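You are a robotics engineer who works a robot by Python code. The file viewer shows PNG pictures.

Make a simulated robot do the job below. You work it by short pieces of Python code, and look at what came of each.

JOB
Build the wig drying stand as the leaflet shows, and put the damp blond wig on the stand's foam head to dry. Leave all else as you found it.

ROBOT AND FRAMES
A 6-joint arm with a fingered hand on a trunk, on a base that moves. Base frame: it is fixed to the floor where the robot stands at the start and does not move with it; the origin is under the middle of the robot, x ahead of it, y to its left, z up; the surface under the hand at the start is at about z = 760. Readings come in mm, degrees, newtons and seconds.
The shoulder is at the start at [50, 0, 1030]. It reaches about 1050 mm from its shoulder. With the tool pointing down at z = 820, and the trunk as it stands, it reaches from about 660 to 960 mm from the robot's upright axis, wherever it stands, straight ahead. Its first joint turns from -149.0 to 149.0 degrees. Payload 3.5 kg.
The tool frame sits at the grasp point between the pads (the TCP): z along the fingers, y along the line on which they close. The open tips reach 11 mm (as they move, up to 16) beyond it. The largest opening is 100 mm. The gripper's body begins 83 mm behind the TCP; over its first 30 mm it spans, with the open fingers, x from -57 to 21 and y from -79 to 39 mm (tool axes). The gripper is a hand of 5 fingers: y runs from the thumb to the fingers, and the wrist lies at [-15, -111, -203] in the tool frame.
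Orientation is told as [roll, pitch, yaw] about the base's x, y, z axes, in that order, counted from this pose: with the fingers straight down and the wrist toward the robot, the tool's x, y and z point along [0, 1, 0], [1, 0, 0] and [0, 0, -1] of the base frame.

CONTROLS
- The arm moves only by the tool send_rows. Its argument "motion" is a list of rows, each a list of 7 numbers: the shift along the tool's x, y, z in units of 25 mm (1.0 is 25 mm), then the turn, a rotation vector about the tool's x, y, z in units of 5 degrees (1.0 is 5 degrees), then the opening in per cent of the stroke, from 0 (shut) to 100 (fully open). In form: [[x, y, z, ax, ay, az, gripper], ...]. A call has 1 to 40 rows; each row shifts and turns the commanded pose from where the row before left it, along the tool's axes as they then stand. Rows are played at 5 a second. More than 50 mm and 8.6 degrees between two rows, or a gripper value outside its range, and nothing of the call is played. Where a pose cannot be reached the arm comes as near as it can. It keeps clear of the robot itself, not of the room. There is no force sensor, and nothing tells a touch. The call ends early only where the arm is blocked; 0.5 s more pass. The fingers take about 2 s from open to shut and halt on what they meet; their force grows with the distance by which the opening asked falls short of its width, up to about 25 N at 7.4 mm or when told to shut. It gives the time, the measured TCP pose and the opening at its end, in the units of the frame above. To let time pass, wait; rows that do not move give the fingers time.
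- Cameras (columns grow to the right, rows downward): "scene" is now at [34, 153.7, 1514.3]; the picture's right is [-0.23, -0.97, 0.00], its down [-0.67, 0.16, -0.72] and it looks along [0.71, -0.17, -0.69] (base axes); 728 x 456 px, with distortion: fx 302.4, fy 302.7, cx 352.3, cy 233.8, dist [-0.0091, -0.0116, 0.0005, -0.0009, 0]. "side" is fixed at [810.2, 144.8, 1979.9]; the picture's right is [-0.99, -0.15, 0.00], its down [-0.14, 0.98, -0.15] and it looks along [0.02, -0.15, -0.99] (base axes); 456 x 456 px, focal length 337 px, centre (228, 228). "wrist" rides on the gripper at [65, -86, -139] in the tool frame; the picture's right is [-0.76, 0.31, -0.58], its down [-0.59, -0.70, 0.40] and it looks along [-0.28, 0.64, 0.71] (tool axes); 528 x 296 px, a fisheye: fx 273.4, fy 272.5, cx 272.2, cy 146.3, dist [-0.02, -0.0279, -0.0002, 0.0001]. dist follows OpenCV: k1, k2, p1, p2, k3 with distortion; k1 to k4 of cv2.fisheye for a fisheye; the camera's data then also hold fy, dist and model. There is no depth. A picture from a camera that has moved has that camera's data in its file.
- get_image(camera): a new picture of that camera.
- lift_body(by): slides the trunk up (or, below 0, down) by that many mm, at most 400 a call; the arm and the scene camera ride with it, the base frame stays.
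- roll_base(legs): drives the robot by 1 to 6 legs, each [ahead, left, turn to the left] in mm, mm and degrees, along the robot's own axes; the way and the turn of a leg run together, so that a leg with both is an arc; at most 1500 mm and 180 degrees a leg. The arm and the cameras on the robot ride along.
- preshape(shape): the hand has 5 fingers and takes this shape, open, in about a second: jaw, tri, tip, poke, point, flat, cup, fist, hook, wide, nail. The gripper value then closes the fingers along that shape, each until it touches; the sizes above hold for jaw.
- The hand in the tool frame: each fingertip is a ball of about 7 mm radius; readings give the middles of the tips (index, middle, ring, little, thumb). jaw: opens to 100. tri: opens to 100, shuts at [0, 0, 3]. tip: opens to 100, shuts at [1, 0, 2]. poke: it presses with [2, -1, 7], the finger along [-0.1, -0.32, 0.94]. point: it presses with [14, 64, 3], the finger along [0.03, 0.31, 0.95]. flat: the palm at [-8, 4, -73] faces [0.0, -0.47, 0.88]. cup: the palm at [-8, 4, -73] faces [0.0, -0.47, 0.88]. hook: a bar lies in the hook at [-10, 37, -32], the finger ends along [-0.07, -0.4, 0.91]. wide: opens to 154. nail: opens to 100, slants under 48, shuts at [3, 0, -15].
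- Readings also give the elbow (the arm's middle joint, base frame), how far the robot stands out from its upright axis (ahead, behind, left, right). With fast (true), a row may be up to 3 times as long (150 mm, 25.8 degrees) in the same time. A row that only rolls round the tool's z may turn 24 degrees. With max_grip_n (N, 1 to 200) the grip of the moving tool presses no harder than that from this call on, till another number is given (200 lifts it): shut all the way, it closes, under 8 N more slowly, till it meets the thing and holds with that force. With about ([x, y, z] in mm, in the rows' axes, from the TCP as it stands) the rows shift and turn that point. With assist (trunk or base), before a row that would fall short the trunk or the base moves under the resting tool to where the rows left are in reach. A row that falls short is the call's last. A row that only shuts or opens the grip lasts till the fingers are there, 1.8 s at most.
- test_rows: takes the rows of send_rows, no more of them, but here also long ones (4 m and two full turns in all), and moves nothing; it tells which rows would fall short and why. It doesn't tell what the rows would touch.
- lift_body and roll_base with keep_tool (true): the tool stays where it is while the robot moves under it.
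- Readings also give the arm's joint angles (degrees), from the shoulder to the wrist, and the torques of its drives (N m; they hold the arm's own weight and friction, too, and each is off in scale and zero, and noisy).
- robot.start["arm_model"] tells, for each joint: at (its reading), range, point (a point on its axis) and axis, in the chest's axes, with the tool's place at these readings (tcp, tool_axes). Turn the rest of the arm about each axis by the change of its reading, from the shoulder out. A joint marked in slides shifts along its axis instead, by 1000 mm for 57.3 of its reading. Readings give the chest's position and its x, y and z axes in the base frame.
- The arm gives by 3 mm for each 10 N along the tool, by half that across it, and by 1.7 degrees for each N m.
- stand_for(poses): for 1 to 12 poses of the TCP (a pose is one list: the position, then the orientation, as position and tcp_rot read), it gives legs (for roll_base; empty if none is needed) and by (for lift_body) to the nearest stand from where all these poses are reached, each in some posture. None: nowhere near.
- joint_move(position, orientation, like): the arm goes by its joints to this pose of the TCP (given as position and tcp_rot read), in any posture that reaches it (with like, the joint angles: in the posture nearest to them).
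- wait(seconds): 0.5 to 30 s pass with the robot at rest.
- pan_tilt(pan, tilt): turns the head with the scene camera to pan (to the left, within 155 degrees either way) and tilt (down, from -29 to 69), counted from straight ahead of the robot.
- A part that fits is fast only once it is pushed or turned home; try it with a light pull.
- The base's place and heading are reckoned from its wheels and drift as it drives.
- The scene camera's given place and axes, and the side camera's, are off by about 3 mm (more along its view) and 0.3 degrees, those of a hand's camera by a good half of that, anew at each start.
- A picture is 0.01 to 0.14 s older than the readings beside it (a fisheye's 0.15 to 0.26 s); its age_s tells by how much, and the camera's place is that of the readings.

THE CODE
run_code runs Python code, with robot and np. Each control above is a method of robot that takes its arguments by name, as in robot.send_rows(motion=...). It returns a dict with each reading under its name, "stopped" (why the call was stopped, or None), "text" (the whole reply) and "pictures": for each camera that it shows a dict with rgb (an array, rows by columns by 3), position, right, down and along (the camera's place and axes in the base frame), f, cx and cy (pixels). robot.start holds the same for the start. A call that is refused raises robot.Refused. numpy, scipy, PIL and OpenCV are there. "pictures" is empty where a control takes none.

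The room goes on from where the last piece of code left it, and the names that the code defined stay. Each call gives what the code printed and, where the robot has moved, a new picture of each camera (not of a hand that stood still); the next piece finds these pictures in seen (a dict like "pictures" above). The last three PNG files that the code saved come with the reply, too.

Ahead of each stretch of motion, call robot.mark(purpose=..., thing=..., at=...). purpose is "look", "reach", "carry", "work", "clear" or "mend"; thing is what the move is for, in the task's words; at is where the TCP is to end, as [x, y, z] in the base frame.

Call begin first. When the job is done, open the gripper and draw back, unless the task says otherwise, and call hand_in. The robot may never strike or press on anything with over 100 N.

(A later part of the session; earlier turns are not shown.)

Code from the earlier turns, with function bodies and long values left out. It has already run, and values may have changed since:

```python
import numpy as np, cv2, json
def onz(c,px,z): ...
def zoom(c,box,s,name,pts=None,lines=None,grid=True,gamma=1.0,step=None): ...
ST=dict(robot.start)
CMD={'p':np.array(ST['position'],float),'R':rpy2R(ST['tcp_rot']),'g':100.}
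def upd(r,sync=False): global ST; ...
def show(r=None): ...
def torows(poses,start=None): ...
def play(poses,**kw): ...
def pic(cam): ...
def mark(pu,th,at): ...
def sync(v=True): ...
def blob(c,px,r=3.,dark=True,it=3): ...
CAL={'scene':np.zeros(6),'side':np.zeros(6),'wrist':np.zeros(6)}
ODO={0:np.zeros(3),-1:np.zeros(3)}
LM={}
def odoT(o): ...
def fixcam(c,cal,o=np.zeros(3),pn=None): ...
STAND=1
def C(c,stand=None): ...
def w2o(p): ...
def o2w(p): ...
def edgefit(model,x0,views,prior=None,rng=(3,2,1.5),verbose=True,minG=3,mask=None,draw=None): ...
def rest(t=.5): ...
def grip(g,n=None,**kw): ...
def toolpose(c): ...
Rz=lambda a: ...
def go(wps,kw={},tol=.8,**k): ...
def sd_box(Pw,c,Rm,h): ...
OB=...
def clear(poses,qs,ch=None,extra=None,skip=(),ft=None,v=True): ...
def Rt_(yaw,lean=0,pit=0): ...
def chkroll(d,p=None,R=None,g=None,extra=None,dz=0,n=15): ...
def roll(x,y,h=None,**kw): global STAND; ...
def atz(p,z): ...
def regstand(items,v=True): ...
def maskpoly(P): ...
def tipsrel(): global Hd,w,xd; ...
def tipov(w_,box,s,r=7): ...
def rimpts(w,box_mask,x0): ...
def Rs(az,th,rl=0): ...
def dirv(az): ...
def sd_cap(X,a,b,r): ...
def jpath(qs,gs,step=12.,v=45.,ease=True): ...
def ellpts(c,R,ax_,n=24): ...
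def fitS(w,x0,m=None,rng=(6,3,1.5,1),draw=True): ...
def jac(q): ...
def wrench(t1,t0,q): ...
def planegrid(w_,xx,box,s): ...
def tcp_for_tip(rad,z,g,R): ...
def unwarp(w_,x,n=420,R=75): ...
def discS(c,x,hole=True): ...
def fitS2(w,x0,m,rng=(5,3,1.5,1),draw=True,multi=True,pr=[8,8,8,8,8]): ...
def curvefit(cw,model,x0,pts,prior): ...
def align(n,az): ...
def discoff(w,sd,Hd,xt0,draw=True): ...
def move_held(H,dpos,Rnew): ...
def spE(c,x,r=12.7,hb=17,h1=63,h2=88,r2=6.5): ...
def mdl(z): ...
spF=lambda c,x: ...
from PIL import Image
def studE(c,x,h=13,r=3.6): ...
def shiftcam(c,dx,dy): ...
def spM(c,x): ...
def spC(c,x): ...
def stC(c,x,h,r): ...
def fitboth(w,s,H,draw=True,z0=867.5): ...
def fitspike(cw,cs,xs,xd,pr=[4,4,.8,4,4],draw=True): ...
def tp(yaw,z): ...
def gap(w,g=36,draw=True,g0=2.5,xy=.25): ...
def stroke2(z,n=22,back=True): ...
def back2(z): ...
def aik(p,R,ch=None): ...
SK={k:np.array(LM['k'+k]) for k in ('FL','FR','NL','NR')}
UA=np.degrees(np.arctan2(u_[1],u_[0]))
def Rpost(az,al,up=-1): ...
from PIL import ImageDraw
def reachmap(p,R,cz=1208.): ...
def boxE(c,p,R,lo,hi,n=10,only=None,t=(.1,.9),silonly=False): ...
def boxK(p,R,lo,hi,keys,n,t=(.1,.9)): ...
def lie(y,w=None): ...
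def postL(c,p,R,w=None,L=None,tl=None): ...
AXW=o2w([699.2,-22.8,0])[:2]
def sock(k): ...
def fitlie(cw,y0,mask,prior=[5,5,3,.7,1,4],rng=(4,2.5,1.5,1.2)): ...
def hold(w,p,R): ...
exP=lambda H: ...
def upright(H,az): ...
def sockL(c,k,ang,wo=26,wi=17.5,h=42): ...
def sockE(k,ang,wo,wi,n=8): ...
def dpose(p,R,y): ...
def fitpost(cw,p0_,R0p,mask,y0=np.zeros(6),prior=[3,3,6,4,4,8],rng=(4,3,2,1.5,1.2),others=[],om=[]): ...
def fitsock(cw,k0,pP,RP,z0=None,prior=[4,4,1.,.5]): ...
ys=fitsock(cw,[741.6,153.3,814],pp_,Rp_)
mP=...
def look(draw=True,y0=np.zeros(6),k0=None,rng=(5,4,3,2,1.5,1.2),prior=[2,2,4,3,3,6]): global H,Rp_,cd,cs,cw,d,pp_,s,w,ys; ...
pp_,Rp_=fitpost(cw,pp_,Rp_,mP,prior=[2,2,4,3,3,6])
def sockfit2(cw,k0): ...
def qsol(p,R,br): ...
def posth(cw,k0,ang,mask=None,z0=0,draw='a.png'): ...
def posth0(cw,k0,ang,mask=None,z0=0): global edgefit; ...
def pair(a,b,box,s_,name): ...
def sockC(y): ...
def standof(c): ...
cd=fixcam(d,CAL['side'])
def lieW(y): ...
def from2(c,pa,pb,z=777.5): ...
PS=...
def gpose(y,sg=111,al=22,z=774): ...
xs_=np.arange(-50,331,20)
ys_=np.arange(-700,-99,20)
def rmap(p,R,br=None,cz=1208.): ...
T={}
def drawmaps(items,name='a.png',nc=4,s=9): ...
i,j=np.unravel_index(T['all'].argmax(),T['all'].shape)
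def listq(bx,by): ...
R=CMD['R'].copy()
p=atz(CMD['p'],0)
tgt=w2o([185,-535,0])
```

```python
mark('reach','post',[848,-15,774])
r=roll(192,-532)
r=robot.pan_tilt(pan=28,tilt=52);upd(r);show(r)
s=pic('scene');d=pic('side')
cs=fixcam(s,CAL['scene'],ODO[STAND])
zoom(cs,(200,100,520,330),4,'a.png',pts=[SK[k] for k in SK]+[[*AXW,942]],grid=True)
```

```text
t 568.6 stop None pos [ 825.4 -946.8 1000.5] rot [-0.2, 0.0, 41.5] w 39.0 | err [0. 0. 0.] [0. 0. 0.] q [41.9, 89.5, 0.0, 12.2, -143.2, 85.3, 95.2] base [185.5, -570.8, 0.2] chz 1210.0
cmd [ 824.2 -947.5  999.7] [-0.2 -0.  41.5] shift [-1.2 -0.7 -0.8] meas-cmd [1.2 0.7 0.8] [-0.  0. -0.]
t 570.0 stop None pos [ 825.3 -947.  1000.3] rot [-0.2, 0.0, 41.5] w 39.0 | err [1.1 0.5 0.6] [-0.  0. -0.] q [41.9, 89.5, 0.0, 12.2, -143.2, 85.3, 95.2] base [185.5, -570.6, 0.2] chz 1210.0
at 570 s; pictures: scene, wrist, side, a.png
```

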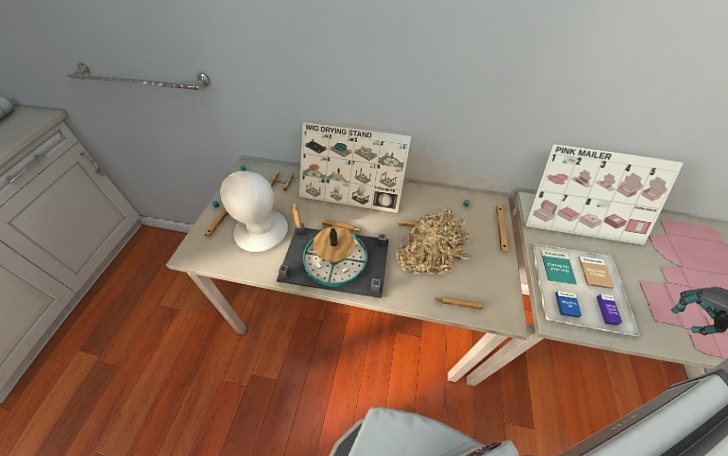

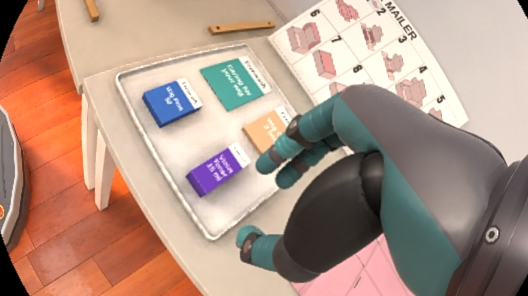

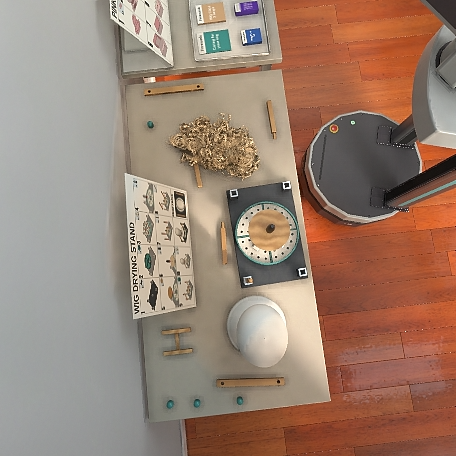

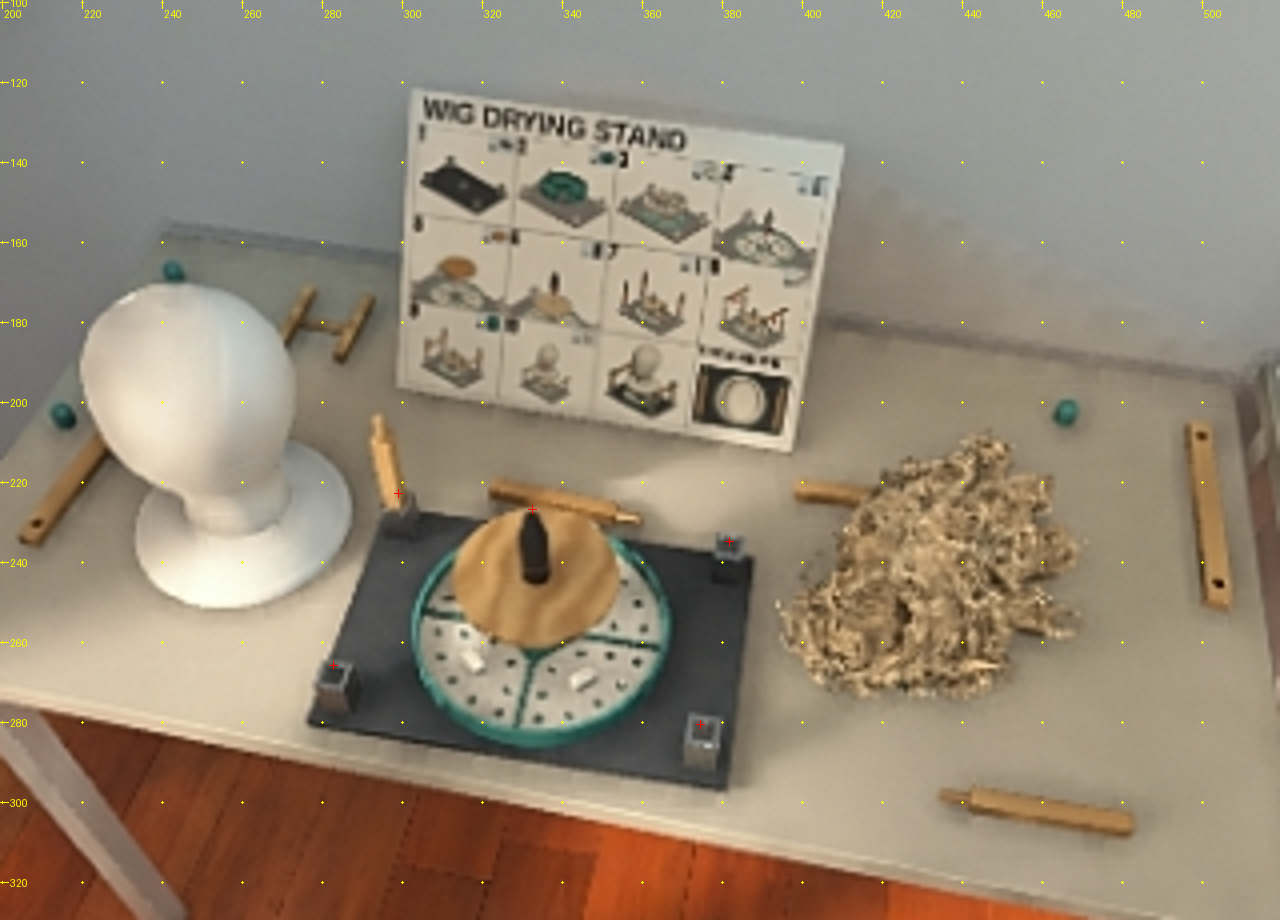

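```python
SK={k:atz(v,815.5) for k,v in SK.items()}
def sockreg(c,ks,o0):
    def M(y):
        Rz_,t=odoT(y);return [[(e,0) for k in ks for e in sockE((SK[k]-t)@Rz_,UA-y[2],26.7,16.4,5)[4:]]]
    return edgefit(M,o0,[fixcam(c,CAL[c['cam']])],prior=[20,20,1],rng=(1.5,1.2,1))
zoom(s,(270,225,395,300),9,'a.png',grid=True,gamma=.6)
its=[(s,SK['NL'],blob(s,(283.5,267),2.2,it=5)),(s,SK['NR'],blob(s,(375.2,281.2),2.2,it=5)),(s,SK['FR'],blob(s,(382,235.6),2.,it=5)),(s,LM['rAn'],blob(s,(208.5,230.3),2.2,it=5))]
print([i[2] for i in its]);o=regstand(its)
```

```text
[(np.float64(283.21256795202476), np.float64(268.1619037667558)), (np.float64(375.8981639245491), np.float64(282.8002030671623)), (np.float64(381.9980071681782), np.float64(235.990682075296)), (np.float64(208.81301400901324), np.float64(230.39465128147475))]
odo [1.85, -10.31, -1.9] [ 0.1  0.3 -0.2 -0.5  0.1  0.2  0.1 -0.1]
at 570 s; pictures: a.png
```

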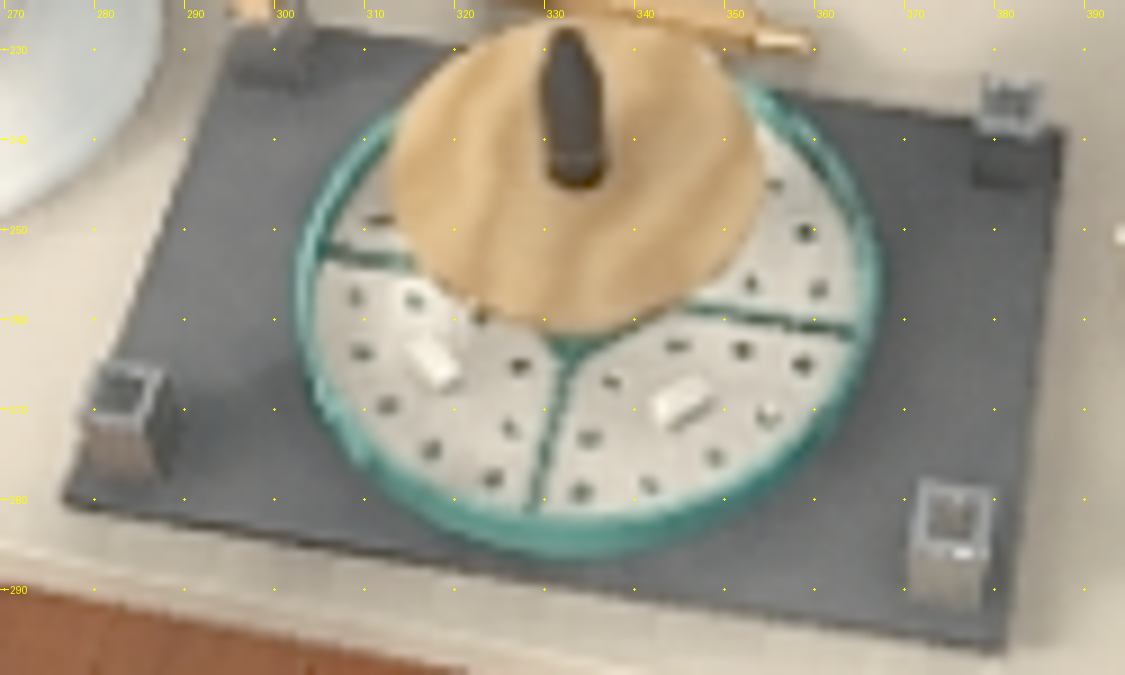

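```python
its=[(s,SK['NL'],(283.2,268)),(s,SK['NR'],(375.2,282.2)),(s,SK['FR'],(381.8,236.2)),(s,LM['rAn'],(208.8,230.4)),(s,[*AXW,941],(332.6,228.6))]
ODO[STAND]=regstand(its);UO=UA-ODO[STAND][2];print(STAND,UO,o2w([*ST['robot x, y, heading'][:2],0]))
def y2o(y): p=w2o([y[0],y[1],0]);return [p[0],p[1],y[2]-ODO[STAND][2],y[3]]
def post_ob(y):
    p,R=lie(y);return lambda X:sd_box(X,p+R[:,2]*76,R,np.array([8,8,76.]))
for k in 'BCD':OB['post'+k]=post_ob(PS[k])
yB=y2o(PS['B']);pg,Rg=gpose(yB,109,22,773);print(yB,pg)
for k in 'BCD':
    print(k,[(q.round(0).tolist(),round(m)) for q,m in aik(*gpose(y2o(PS[k]),62 if k=='C' else 109))])
q0=np.array(ST['joint angles']);q0=qsol(CMD['p'],CMD['R'],0);qh=qsol(atz(pg,822),Rg,1);qh2=qsol(atz(pg,960),Rg,1);print(q0,qh2,qh)
ps,qs=jpath([q0,[8,90,0,9,-75,5,70],qh2,qh],[38,38,38,38],step=12,v=60)
print(len(ps));b=clear(ps,qs)
for (p,R,g),q in zip(ps,qs):print(p.round(0),q.round(0))
t=robot.test_rows(motion=torows(ps));print(t['text'][:60])
b=clear([(pg,Rg,34)],[qsol(pg,Rg,1)])
```

```text
odo [1.63, -11.68, -1.85] [-0.3  0.2  0.1 -0.1 -0.  -0.1 -0.1 -0.3  0.2  0.1]
4 18.866906794271017 [ 169.  -565.4    0. ]
[np.float64(820.6886436189482), np.float64(109.58127681608586), np.float64(283.34054622673636), 761.5] [845.8   3.5 773. ]
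B [([-41.0, 70.0, 0.0, 15.0, 178.0, 28.0, -143.0], -14), ([-41.0, 70.0, 0.0, 15.0, -2.0, -28.0, 37.0], 32)]
C [([-19.0, 71.0, 0.0, 17.0, -146.0, 38.0, 162.0], 10), ([-19.0, 71.0, 0.0, 17.0, 34.0, -38.0, -18.0], 25)]
D [([-24.0, 68.0, 0.0, 12.0, 166.0, 108.0, 15.0], -2), ([-24.0, 68.0, 0.0, 12.0, -14.0, -108.0, -165.0], 7)]
[  41.9   89.3    0.    12.2 -143.2   85.1   95. ] [-41.   84.4   0.   12.9  -1.7 -42.3  36.3] [-41.   73.6   0.   14.4  -2.2 -31.5  36.9]
24
clear {'tray': (17, 23, 11), 'plate': (37, 23, 11), 'disc': (18, 23, 8), 'postB': (38, 23, 11)}
[ 863. -926. 1010.] [  40.   89.    0.   12. -139.   79.   93.]
[ 924. -889. 1038.] [  36.   90.    0.   11. -130.   69.   91.]
[ 984. -845. 1078.] [  31.   90.    0.   11. -120.   56.   87.]
[1027. -806. 1117.] [  27.   90.    0.   10. -111.   44.   84.]
[1056. -771. 1149.] [  22.   90.    0.   10. -101.   32.   80.]
[1074. -738. 1170.] [ 18.  90.   0.   9. -93.  22.  77.]
[1085. -705. 1180.] [ 13.  90.   0.   9. -84.  13.  74.]
[1093. -666. 1181.] [  9.  90.   0.   9. -77.   6.  71.]
[1098. -621. 1177.] [  5.  90.   0.   9. -69.   0.  68.]
[1099. -567. 1166.] [ -0.  90.   0.   9. -62.  -5.  64.]
[1096. -505. 1151.] [ -5.  90.   0.   9. -54. -11.  61.]
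[1085. -436. 1131.] [-10.  90.   0.   9. -46. -16.  57.]
[1067. -364. 1109.] [-15.  89.   0.  10. -38. -21.  54.]
[1041. -291. 1086.] [-21.  89.   0.  10. -31. -25.  50.]
[1008. -221. 1063.] [-25.  89.   0.  10. -24. -30.  47.]
[ 970. -158. 1042.] [-30.  88.   0.  11. -18. -33.  44.]
[ 932. -102. 1023.] [-33.  88.   0.  11. -12. -36.  41.]
[ 896.  -58. 1005.] [-37.  87.   0.  12.  -8. -39.  39.]
[868. -25. 989.] [-39.  86.   0.  12.  -4. -41.  38.]
[850.  -4. 974.] [-41.  85.   0.  12.  -2. -42.  37.]
[846.   4. 958.] [-41.  84.   0.  13.  -2. -42.  36.]
[848.   6. 911.] [-41.  81.   0.  14.  -2. -39.  36.]
[847.   5. 854.] [-41.  76.   0.  14.  -2. -34.  37.]
[846.   4. 822.] [-41.  74.   0.  14.  -2. -31.  37.]
every row is in reach
fingertips at the last pose, as now be
clear {'table': (2, 0, 11), 'tray': (0, 0, 14), 'plate': (4, 0, 11), 'disc': (18, 0, 8), 'spike': (37, 0, 9), 'postB': (9, 0, 11)}
at 570 s; pictures: scene, wrist, side
```

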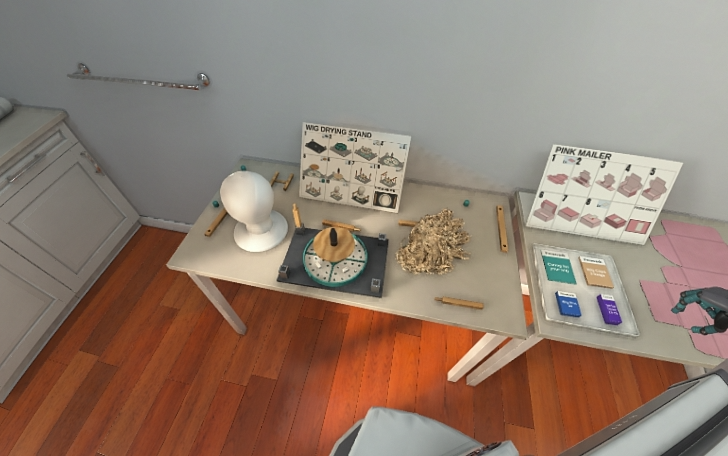

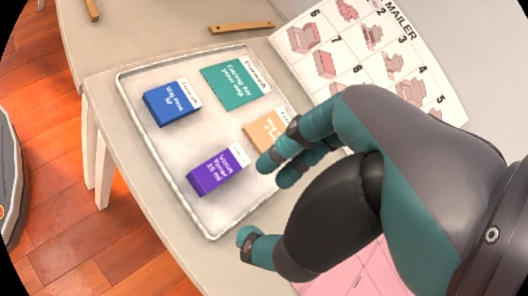

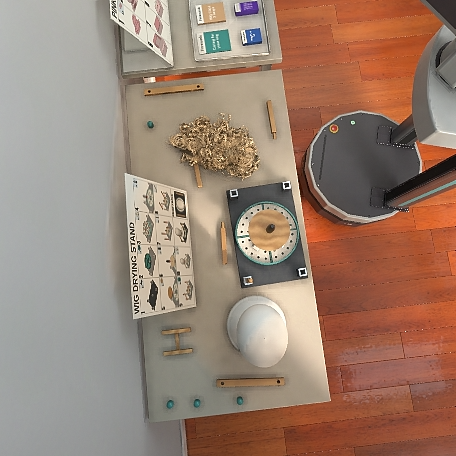

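```python
Rg=Rt_(yB[2]+90,16,-6);pg=atz(pg,773.5)+dirv(yB[2]+90)*1.5
b=clear([(pg,Rg,24)],[qsol(pg,Rg,1)])
qh=qsol(atz(pg,815)+dirv(UO)*5,Rg,1);qh2=qsol(atz(pg,950)+dirv(UO)*8,Rg,1)
ps,qs=jpath([q0,[8,90,0,9,-75,5,70],qh2,qh],[38,34,30,28],step=12,v=55)
b=clear(ps,qs);t=robot.test_rows(motion=torows(ps));print(t['text'][:60],len(ps))
r=play(ps,fast=True)
rest();sync();w=pic('wrist');cw=C(w)
m=maskpoly([(230,222),(240,215),(256,212),(266,222),(282,222),(286,190),(400,190),(400,296),(230,296)])|maskpoly([(250,150),(330,100),(330,180),(275,195),(250,185)])
y=fitlie(cw,yB,m,prior=[5,5,3,1,.01,.01],rng=(6,4,2.5,1.5,1.2))
print(toolpose(w)[0])
zoom(cw,(60,110,330,290),4,'a.png',lines=postL(cw,*lie(y[:4])),grid=True)
```

```text
clear {'table': (0, 0, 12), 'tray': (7, 0, 14), 'plate': (10, 0, 11), 'disc': (21, 0, 8), 'postB': (3, 0, 11)}
clear {'table': (42, 25, 12), 'tray': (23, 25, 11), 'plate': (37, 25, 11), 'disc': (29, 25, 8), 'postB': (30, 25, 11)}
every row is in reach
fingertips at the last pose, as now be 26
t 576.3 stop None pos [851.2   3.1 814.8] rot [16.2, 5.7, 14.9] w 28.0 | err [-1.  -2.8 -0.5] [ 0.1 -0.  -0.1] q [-40.8, 75.2, 0.0, 15.7, -2.5, -40.7, 33.8] base [185.5, -570.6, 0.2] chz 1207.4
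t 576.8 stop None pos [851.3   3.2 814.8] rot [16.2, 5.7, 14.9] w 28.0 | err [-0.9 -2.7 -0.5] [ 0.1 -0.  -0.1] q [-40.8, 75.2, 0.0, 15.7, -2.5, -40.7, 33.8] base [185.5, -570.6, 0.2] chz 1207.4
cmd [852.3   6.2 815. ] [16.1  5.8 15. ] shift [ 0.2  0.4 -0.2] meas-cmd [-1.  -3.  -0.2] [ 0.1 -0.1 -0.1]
fit [820.28, 108.49, 283.55, 757.6, 16.0, 128.0] sd [0.15, 0.42, 0.07, 0.76, 0.01, 0.01] n 88 med px 0.12
[851.1   3.1 814.9]
at 577 s; pictures: scene, wrist, side, a.png
```

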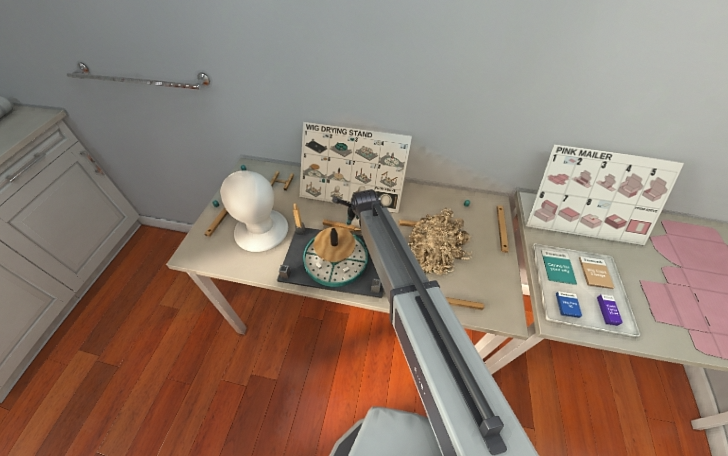

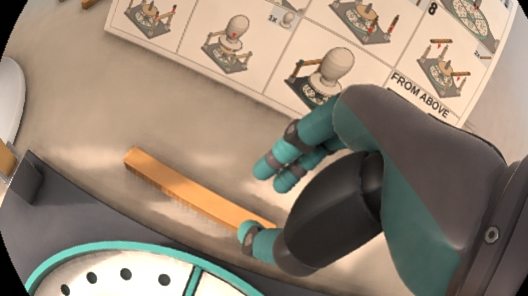

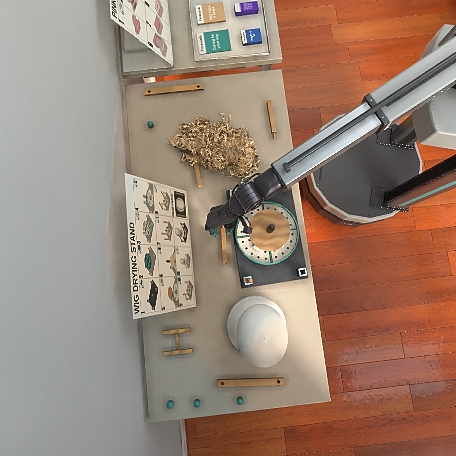

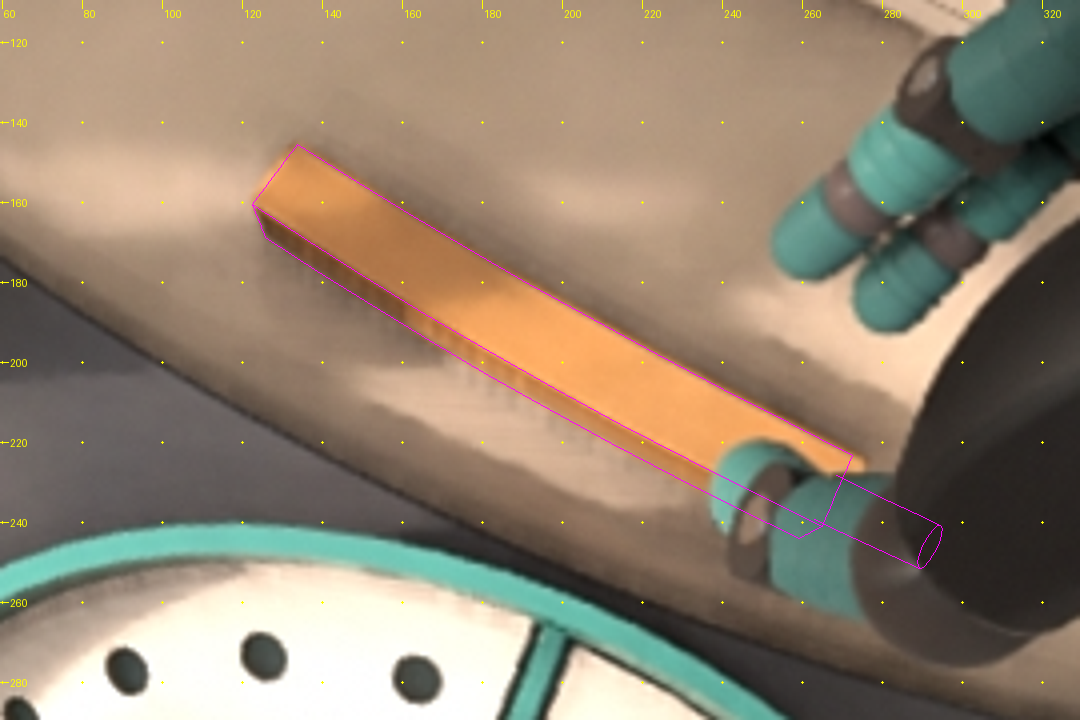

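```python
y=fitlie(cw,[*y[:3],761.3],m,prior=[5,5,3,.05,.01,.01],rng=(4,2.5,1.5,1.2));yB=list(y[:4])
err=np.array(ST['position'])-CMD['p'];pt=toolpose(w)[0]
p_,R_=lie(yB);Rg=Rt_(yB[2]+90,16,-6);pg=atz(p_+R_[:,2]*108,773)+dirv(yB[2]+90)*1.5
# where the post sits relative to the true hand, corrected for the arm's present lag
pgc=pg+(np.array(ST['position'])-pt)*[.5,.5,0]-err*[.6,.6,0];print(pg,pgc)
r=go([(atz(pgc,795)+dirv(UO)*1,Rg,25),(pgc,Rg,24)],v=11);print(ST['fingertips'])
w=pic('wrist');cw=C(w);zoom(cw,(60,90,330,270),4,'a.png',lines=postL(cw,*lie(yB)),grid=True)
```

```text
fit [819.56, 106.86, 283.53, 761.3, 15.74, 128.0] sd [0.08, 0.2, 0.07, 0.05, 0.05, 0.01] n 88 med px 0.11
[846.3   2.2 773. ] [847.    4.1 773. ]
t 578.3 stop None pos [846.1   3.9 776.3] rot [16.2, 5.6, 14.9] w 23.8 | err [-0.9 -0.2  3.3] [ 0.2 -0.1 -0.3] q [-41.1, 72.3, 0.0, 16.1, -3.1, -37.7, 34.6] base [185.5, -570.6, 0.2] chz 1207.6
[[8.8, 19.7, 3.8], [-8.9, 18.8, 2.6], [-23.3, -16.3, -41.5], [-32.3, -15.9, -49.6], [-0.1, -20.2, 2.8]]
at 578 s; pictures: scene, wrist, side, a.png
```

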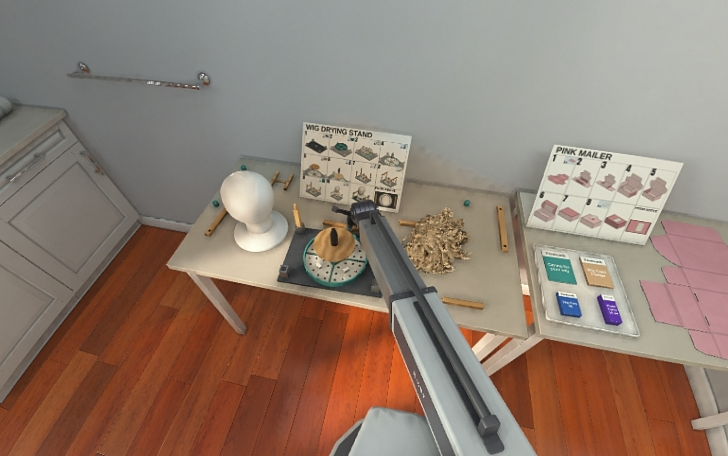

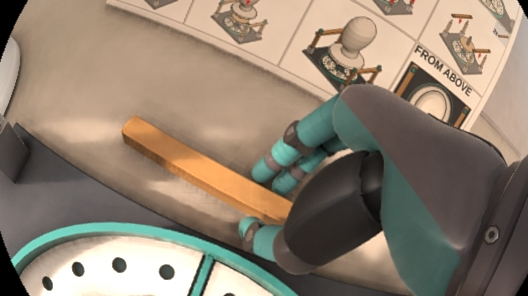

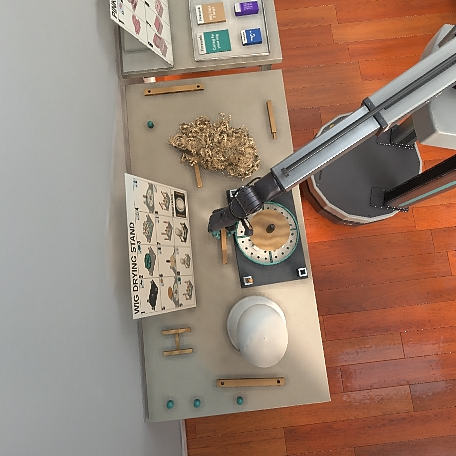

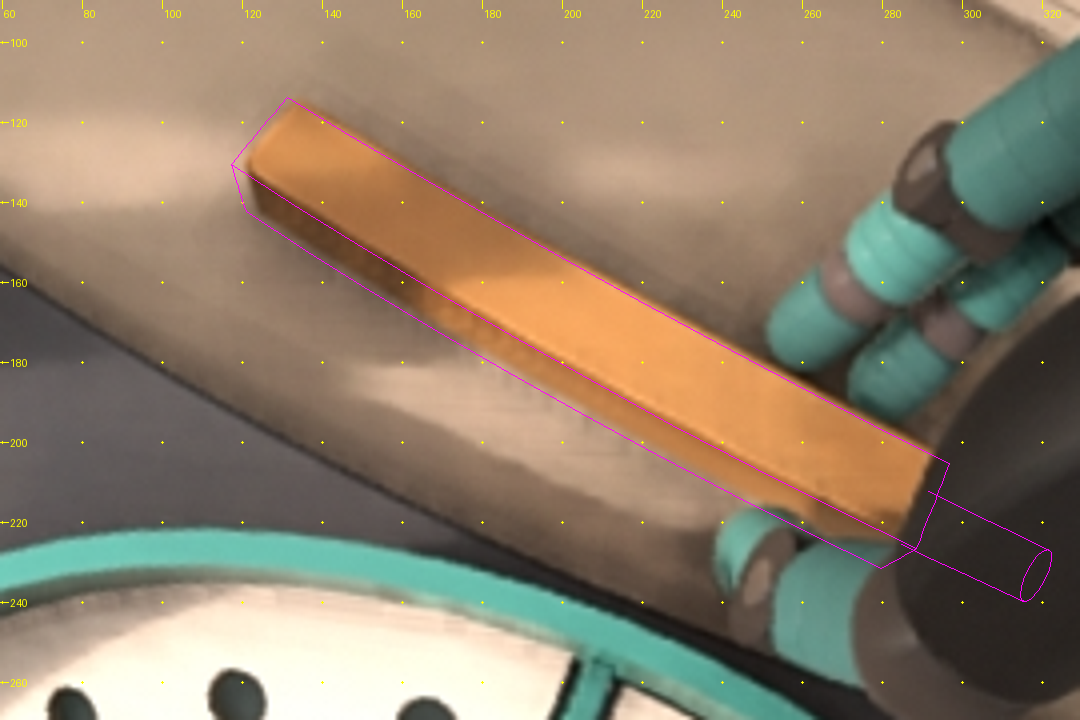

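```python
print(toolpose(w)[0]);t0=ST['joint torques']
r=play([(pgc+[0,0,-2.5],Rg,24)]);print(wrench(ST['joint torques'],t0,ST['joint angles']))
grip(0,12)
w=pic('wrist');cw=C(w);print(toolpose(w)[0])
y=fitlie(cw,yB,mP,prior=[5,5,3,1,.01,.01],rng=(6,4,2.5,1.5,1.2))
H=hold(w,*lie(y[:4]));print(H[0],H[0]+H[1][:,2]*108)
zoom(cw,(60,90,330,270),4,'a.png',lines=postL(cw,*lie(y[:4])),grid=True)
```

```text
[846.6   2.3 776.6]
t 578.9 stop None pos [847.2   3.9 774.6] rot [15.9, 5.4, 15.2] w 23.6 | err [ 0.2 -0.2  4.1] [-0.1 -0.4  0. ] q [-41.1, 72.3, 0.0, 16.2, -3.3, -37.6, 34.3] base [185.5, -570.6, 0.2] chz 1207.5
[-0.3  1.1  1.4  0.2 -0.2  0.1]
t 580.0 stop None pos [847.2   4.1 774.4] rot [15.9, 5.5, 15.2] w 14.0 | err [0.2 0.  3.9] [-0.1 -0.3  0. ] q [-41.1, 72.3, 0.0, 16.2, -3.3, -37.6, 34.3] base [185.5, -570.6, 0.2] chz 1207.4
tips [[7.6, 12.6, 4.0], [-8.9, 14.3, 3.7], [-23.2, -18.1, -44.5], [-31.9, -17.1, -52.6], [-0.3, -12.5, 1.9]]
[847.5   3.5 774.8]
fit [818.52, 108.01, 285.0, 758.26, 16.0, 128.0] sd [0.18, 0.43, 0.08, 0.64, 0.01, 0.01] n 84 med px 0.19
[101.9   0.2  38.2] [-1.9 -0.1  8.4]
at 580 s; pictures: scene, wrist, side, a.png
```

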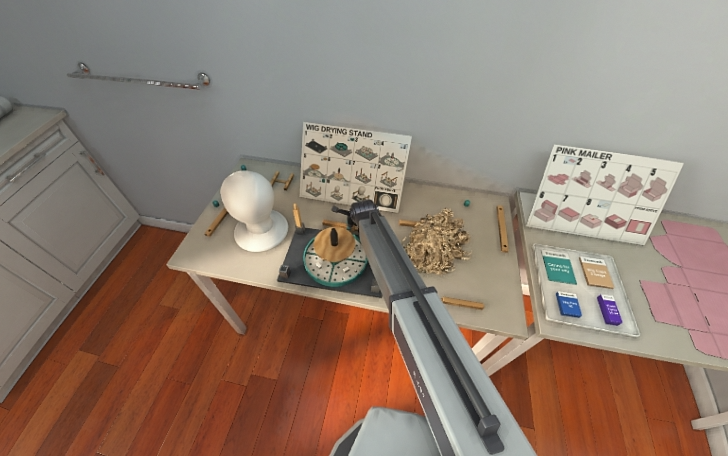

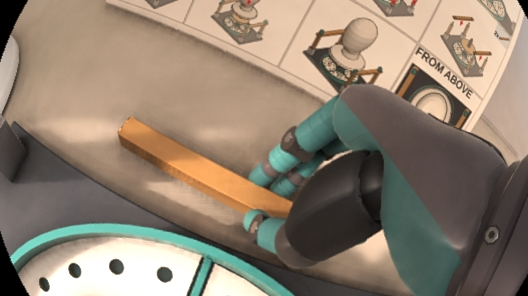

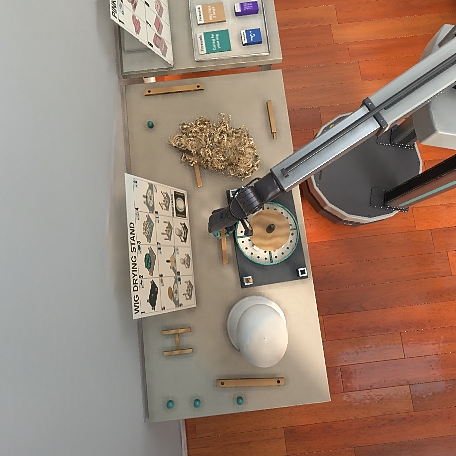

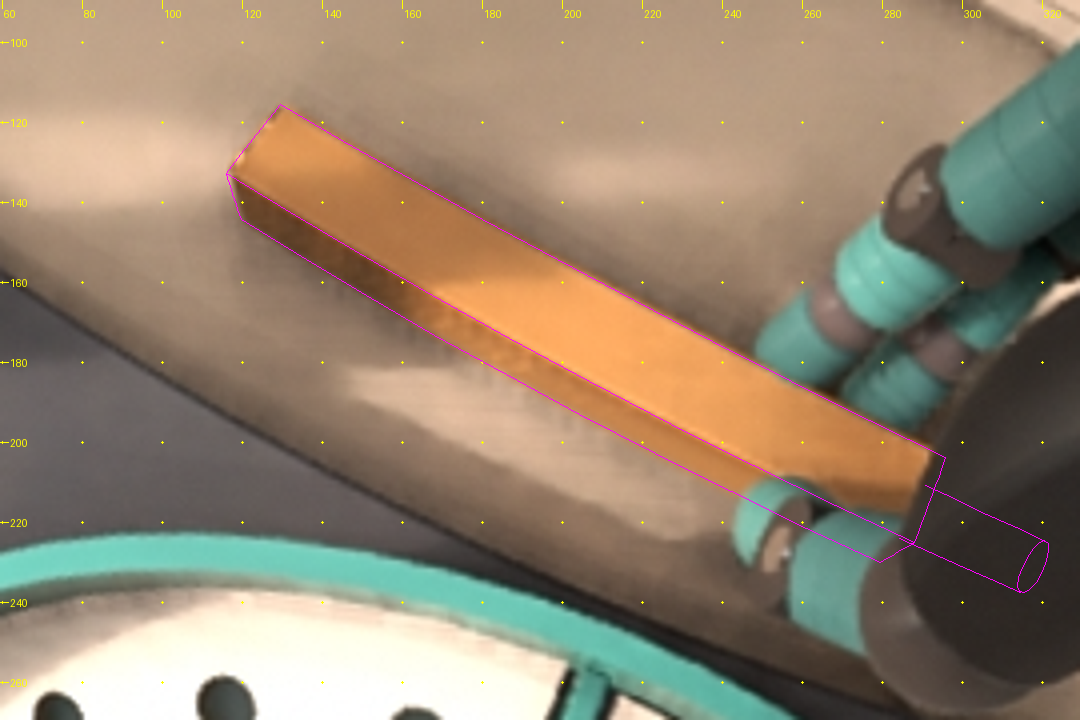

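```python
y=fitlie(cw,[*y[:3],761.3],mP,prior=[5,5,3,.05,.01,.01]);H=hold(w,*lie(y[:4]));print(H[0],H[0]+H[1][:,2]*108)
OB.pop('postB',None)
AZ=UO;KS=sock('FR');print(KS)
def carry(H,az,KS,br,mids,lift=95,step=9,v=38,hov=24,br0=1,dv=(0,0,0)):
    Rb=upright(H,az);pb=KS+[0,0,hov]-Rb@H[0];qb=qsol(pb,Rb,br);qb2=qsol(pb+[0,0,45],Rb,br)
    p0,R0_=CMD['p'],CMD['R'];dv=np.array(dv,float)
    Q=[qsol(p0,R0_,br0),qsol(p0+[0,0,25]+dv*.3,R0_,br0),qsol(p0+[0,0,lift]+dv,R0_,br0)]+mids+[qb2,qb]
    print([np.round(q) for q in Q])
    ps,qs=jpath(Q,[0]*len(Q),step=step,v=v);b=clear(ps,qs,extra=exP(H))
    print(len(ps),robot.test_rows(motion=torows(ps[:40]))['text'][:60]);return ps,qs
print(aik(KS+[0,0,24]-upright(H,AZ)@H[0],upright(H,AZ)))
ps,qs=carry(H,AZ,KS,0,[],lift=130,dv=(10,3,0))
for (p,R,g),q in zip(ps,qs):print(p.round(0),(p+R@H[0]).round(0),q.round(0))
```

```text
fit [817.91, 106.24, 284.89, 761.28, 15.99, 128.0] sd [0.09, 0.14, 0.08, 0.05, 0.02, 0.01] n 83 med px 0.18
[101.2  -1.2  35. ] [-2.6 -1.6  5.2]
[ 833.  -141.4  815.5]
[(array([-32.3,  69.6,   0. ,   3.9, -70.3,  19.4, -15.5]), np.float64(31.649770902503718)), (array([-32.3,  69.6,   0. ,   3.9, 109.7, -19.4, 164.5]), np.float64(7.454903209232668))]
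[array([-41.,  72.,   0.,  16.,  -3., -38.,  34.]), array([-41.,  74.,   0.,  16.,  -3., -39.,  34.]), array([-41.,  82.,   0.,  15.,  -2., -47.,  33.]), array([-32.,  74.,   0.,   3., -83.,  18.,  -2.]), array([-32.,  70.,   0.,   4., -70.,  19., -15.])]
clear {'table': (3, 0, 45), 'sockets': (17, 20, 33), 'tray': (15, 0, 14), 'plate': (22, 0, 45), 'disc': (21, 0, 8)}
21 every row is in reach
fingertips at the last pose, as now be
[848.   5. 781.] [819. 108. 775.] [-41.  73.   0.  16.  -3. -38.  34.]
[851.   6. 803.] [821. 109. 797.] [-41.  74.   0.  16.  -3. -40.  34.]
[856.   9. 848.] [827. 112. 842.] [-41.  78.   0.  16.  -3. -43.  34.]
[859.  10. 890.] [829. 113. 885.] [-41.  81.   0.  15.  -2. -47.  34.]
[856.   5. 901.] [826. 107. 895.] [-41.  82.   0.  15.  -3. -47.  33.]
[859.  -8. 904.] [828.  95. 895.] [-41.  82.   0.  14.  -4. -46.  32.]
[867. -25. 909.] [836.  76. 895.] [-40.  82.   0.  13.  -8. -43.  31.]
[880. -46. 919.] [846.  53. 896.] [-39.  81.   0.  13. -14. -38.  30.]
[892. -68. 932.] [858.  28. 899.] [-39.  81.   0.  11. -21. -33.  28.]
[903. -89. 949.] [868.   2. 904.] [-38.  81.   0.  10. -29. -27.  27.]
[ 908. -107.  968.] [874. -23. 911.] [-37.  80.   0.   9. -37. -21.  24.]
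[ 908. -121.  986.] [876. -46. 916.] [-36.  80.   0.   8. -46. -14.  22.]
[ 901. -130. 1002.] [873. -67. 920.] [-35.  79.   0.   7. -54.  -7.  19.]
[ 889. -135. 1012.] [866. -85. 920.] [-34.  78.   0.   6. -62.  -1.  16.]
[ 874. -138. 1016.] [ 857. -101.  917.] [-34.  78.   0.   5. -70.   5.  13.]
[ 858. -139. 1014.] [ 847. -116.  910.] [-33.  77.   0.   4. -76.  10.   9.]
[ 843. -140. 1008.] [ 839. -127.  902.] [-33.  76.   0.   3. -80.  15.   5.]
[ 831. -141.  999.] [ 834. -136.  892.] [-32.  75.   0.   3. -83.  17.   1.]
[ 826. -140.  986.] [ 833. -142.  879.] [-32.  74.   0.   3. -82.  19.  -4.]
[ 826. -140.  962.] [ 832. -141.  855.] [-32.  71.   0.   4. -75.  19. -11.]
[ 827. -141.  946.] [ 833. -141.  840.] [-32.  70.   0.   4. -70.  19. -15.]
at 580 s; pictures: scene, wrist, side
```

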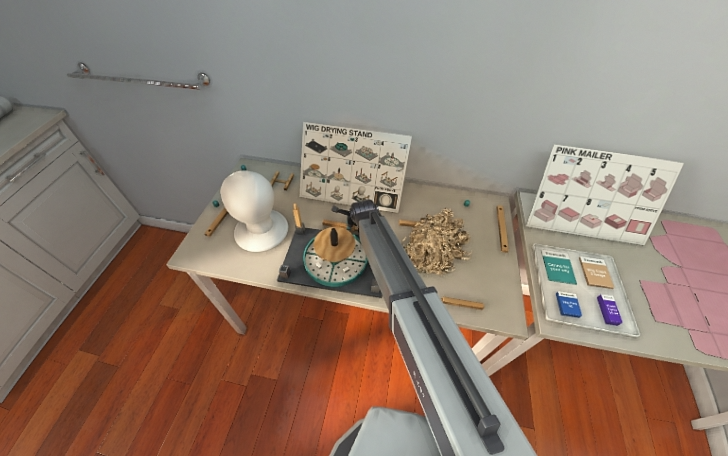

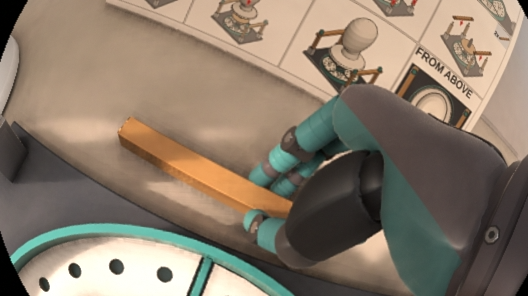

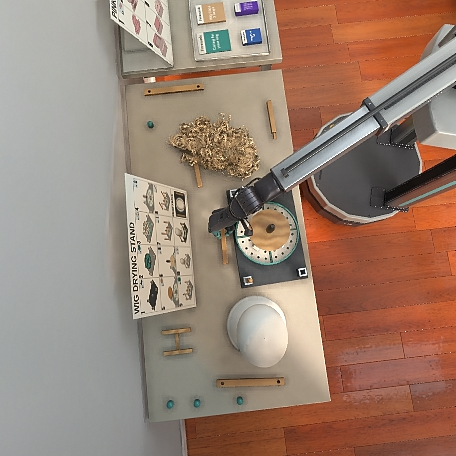

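```python
mark('carry','post',KS+[0,0,70])
r=play(ps,fast=True)
rest();look(prior=[2,2,5,3,3,6],rng=(7,5,4,3,2,1.5,1.2));zoom(cw,(50,80,310,250),4.4,'c.png',lines=postL(cw,pp_,Rp_)+sockL(cw,ys[:3],ys[3],26.7,16.4),grid=False,gamma=.8)
```

```text
t 584.7 stop None pos [ 827.5 -143.   949. ] rot [-73.9, 0.2, 103.2] w 13.0 | err [ 0.6 -2.4  2.6] [ 0.   0.1 -0.1] q [-31.9, 69.9, 0.0, 3.9, -71.6, 19.6, -14.2] base [185.5, -570.6, 0.2] chz 1207.4
t 585.2 stop None pos [ 827.3 -143.   948.6] rot [-73.7, 0.4, 103.2] w 13.1 | err [ 0.4 -2.4  2.2] [-0.2  0.2 -0.1] q [-31.9, 69.9, 0.0, 3.9, -71.7, 19.5, -14.0] base [185.5, -570.6, 0.2] chz 1207.4
fit [3.78, 3.38, -3.06, -0.91, -0.03, -6.16] sd [0.97, 0.84, 0.55, 0.85, 0.89, 0.32] n 81 med px 0.14
fit [831.22, -140.25, 814.63, 18.65] sd [0.68, 0.62, 0.56, 0.46] n 46 med px 0.15
tips [[9.5, 13.3, 2.9], [-8.7, 13.3, 4.6], [-23.3, -19.5, -54.6], [-31.8, -16.7, -63.0], [-0.5, -13.0, 3.4]] 
foot-socket [ 6.5 -1.4 22.3] tilt [-1.   0.1 -6.3] H [103.   -0.4  39.7] [-7.7  0.9  8.4]
at 585 s; pictures: scene, wrist, side, a.png, b.png, c.png
```

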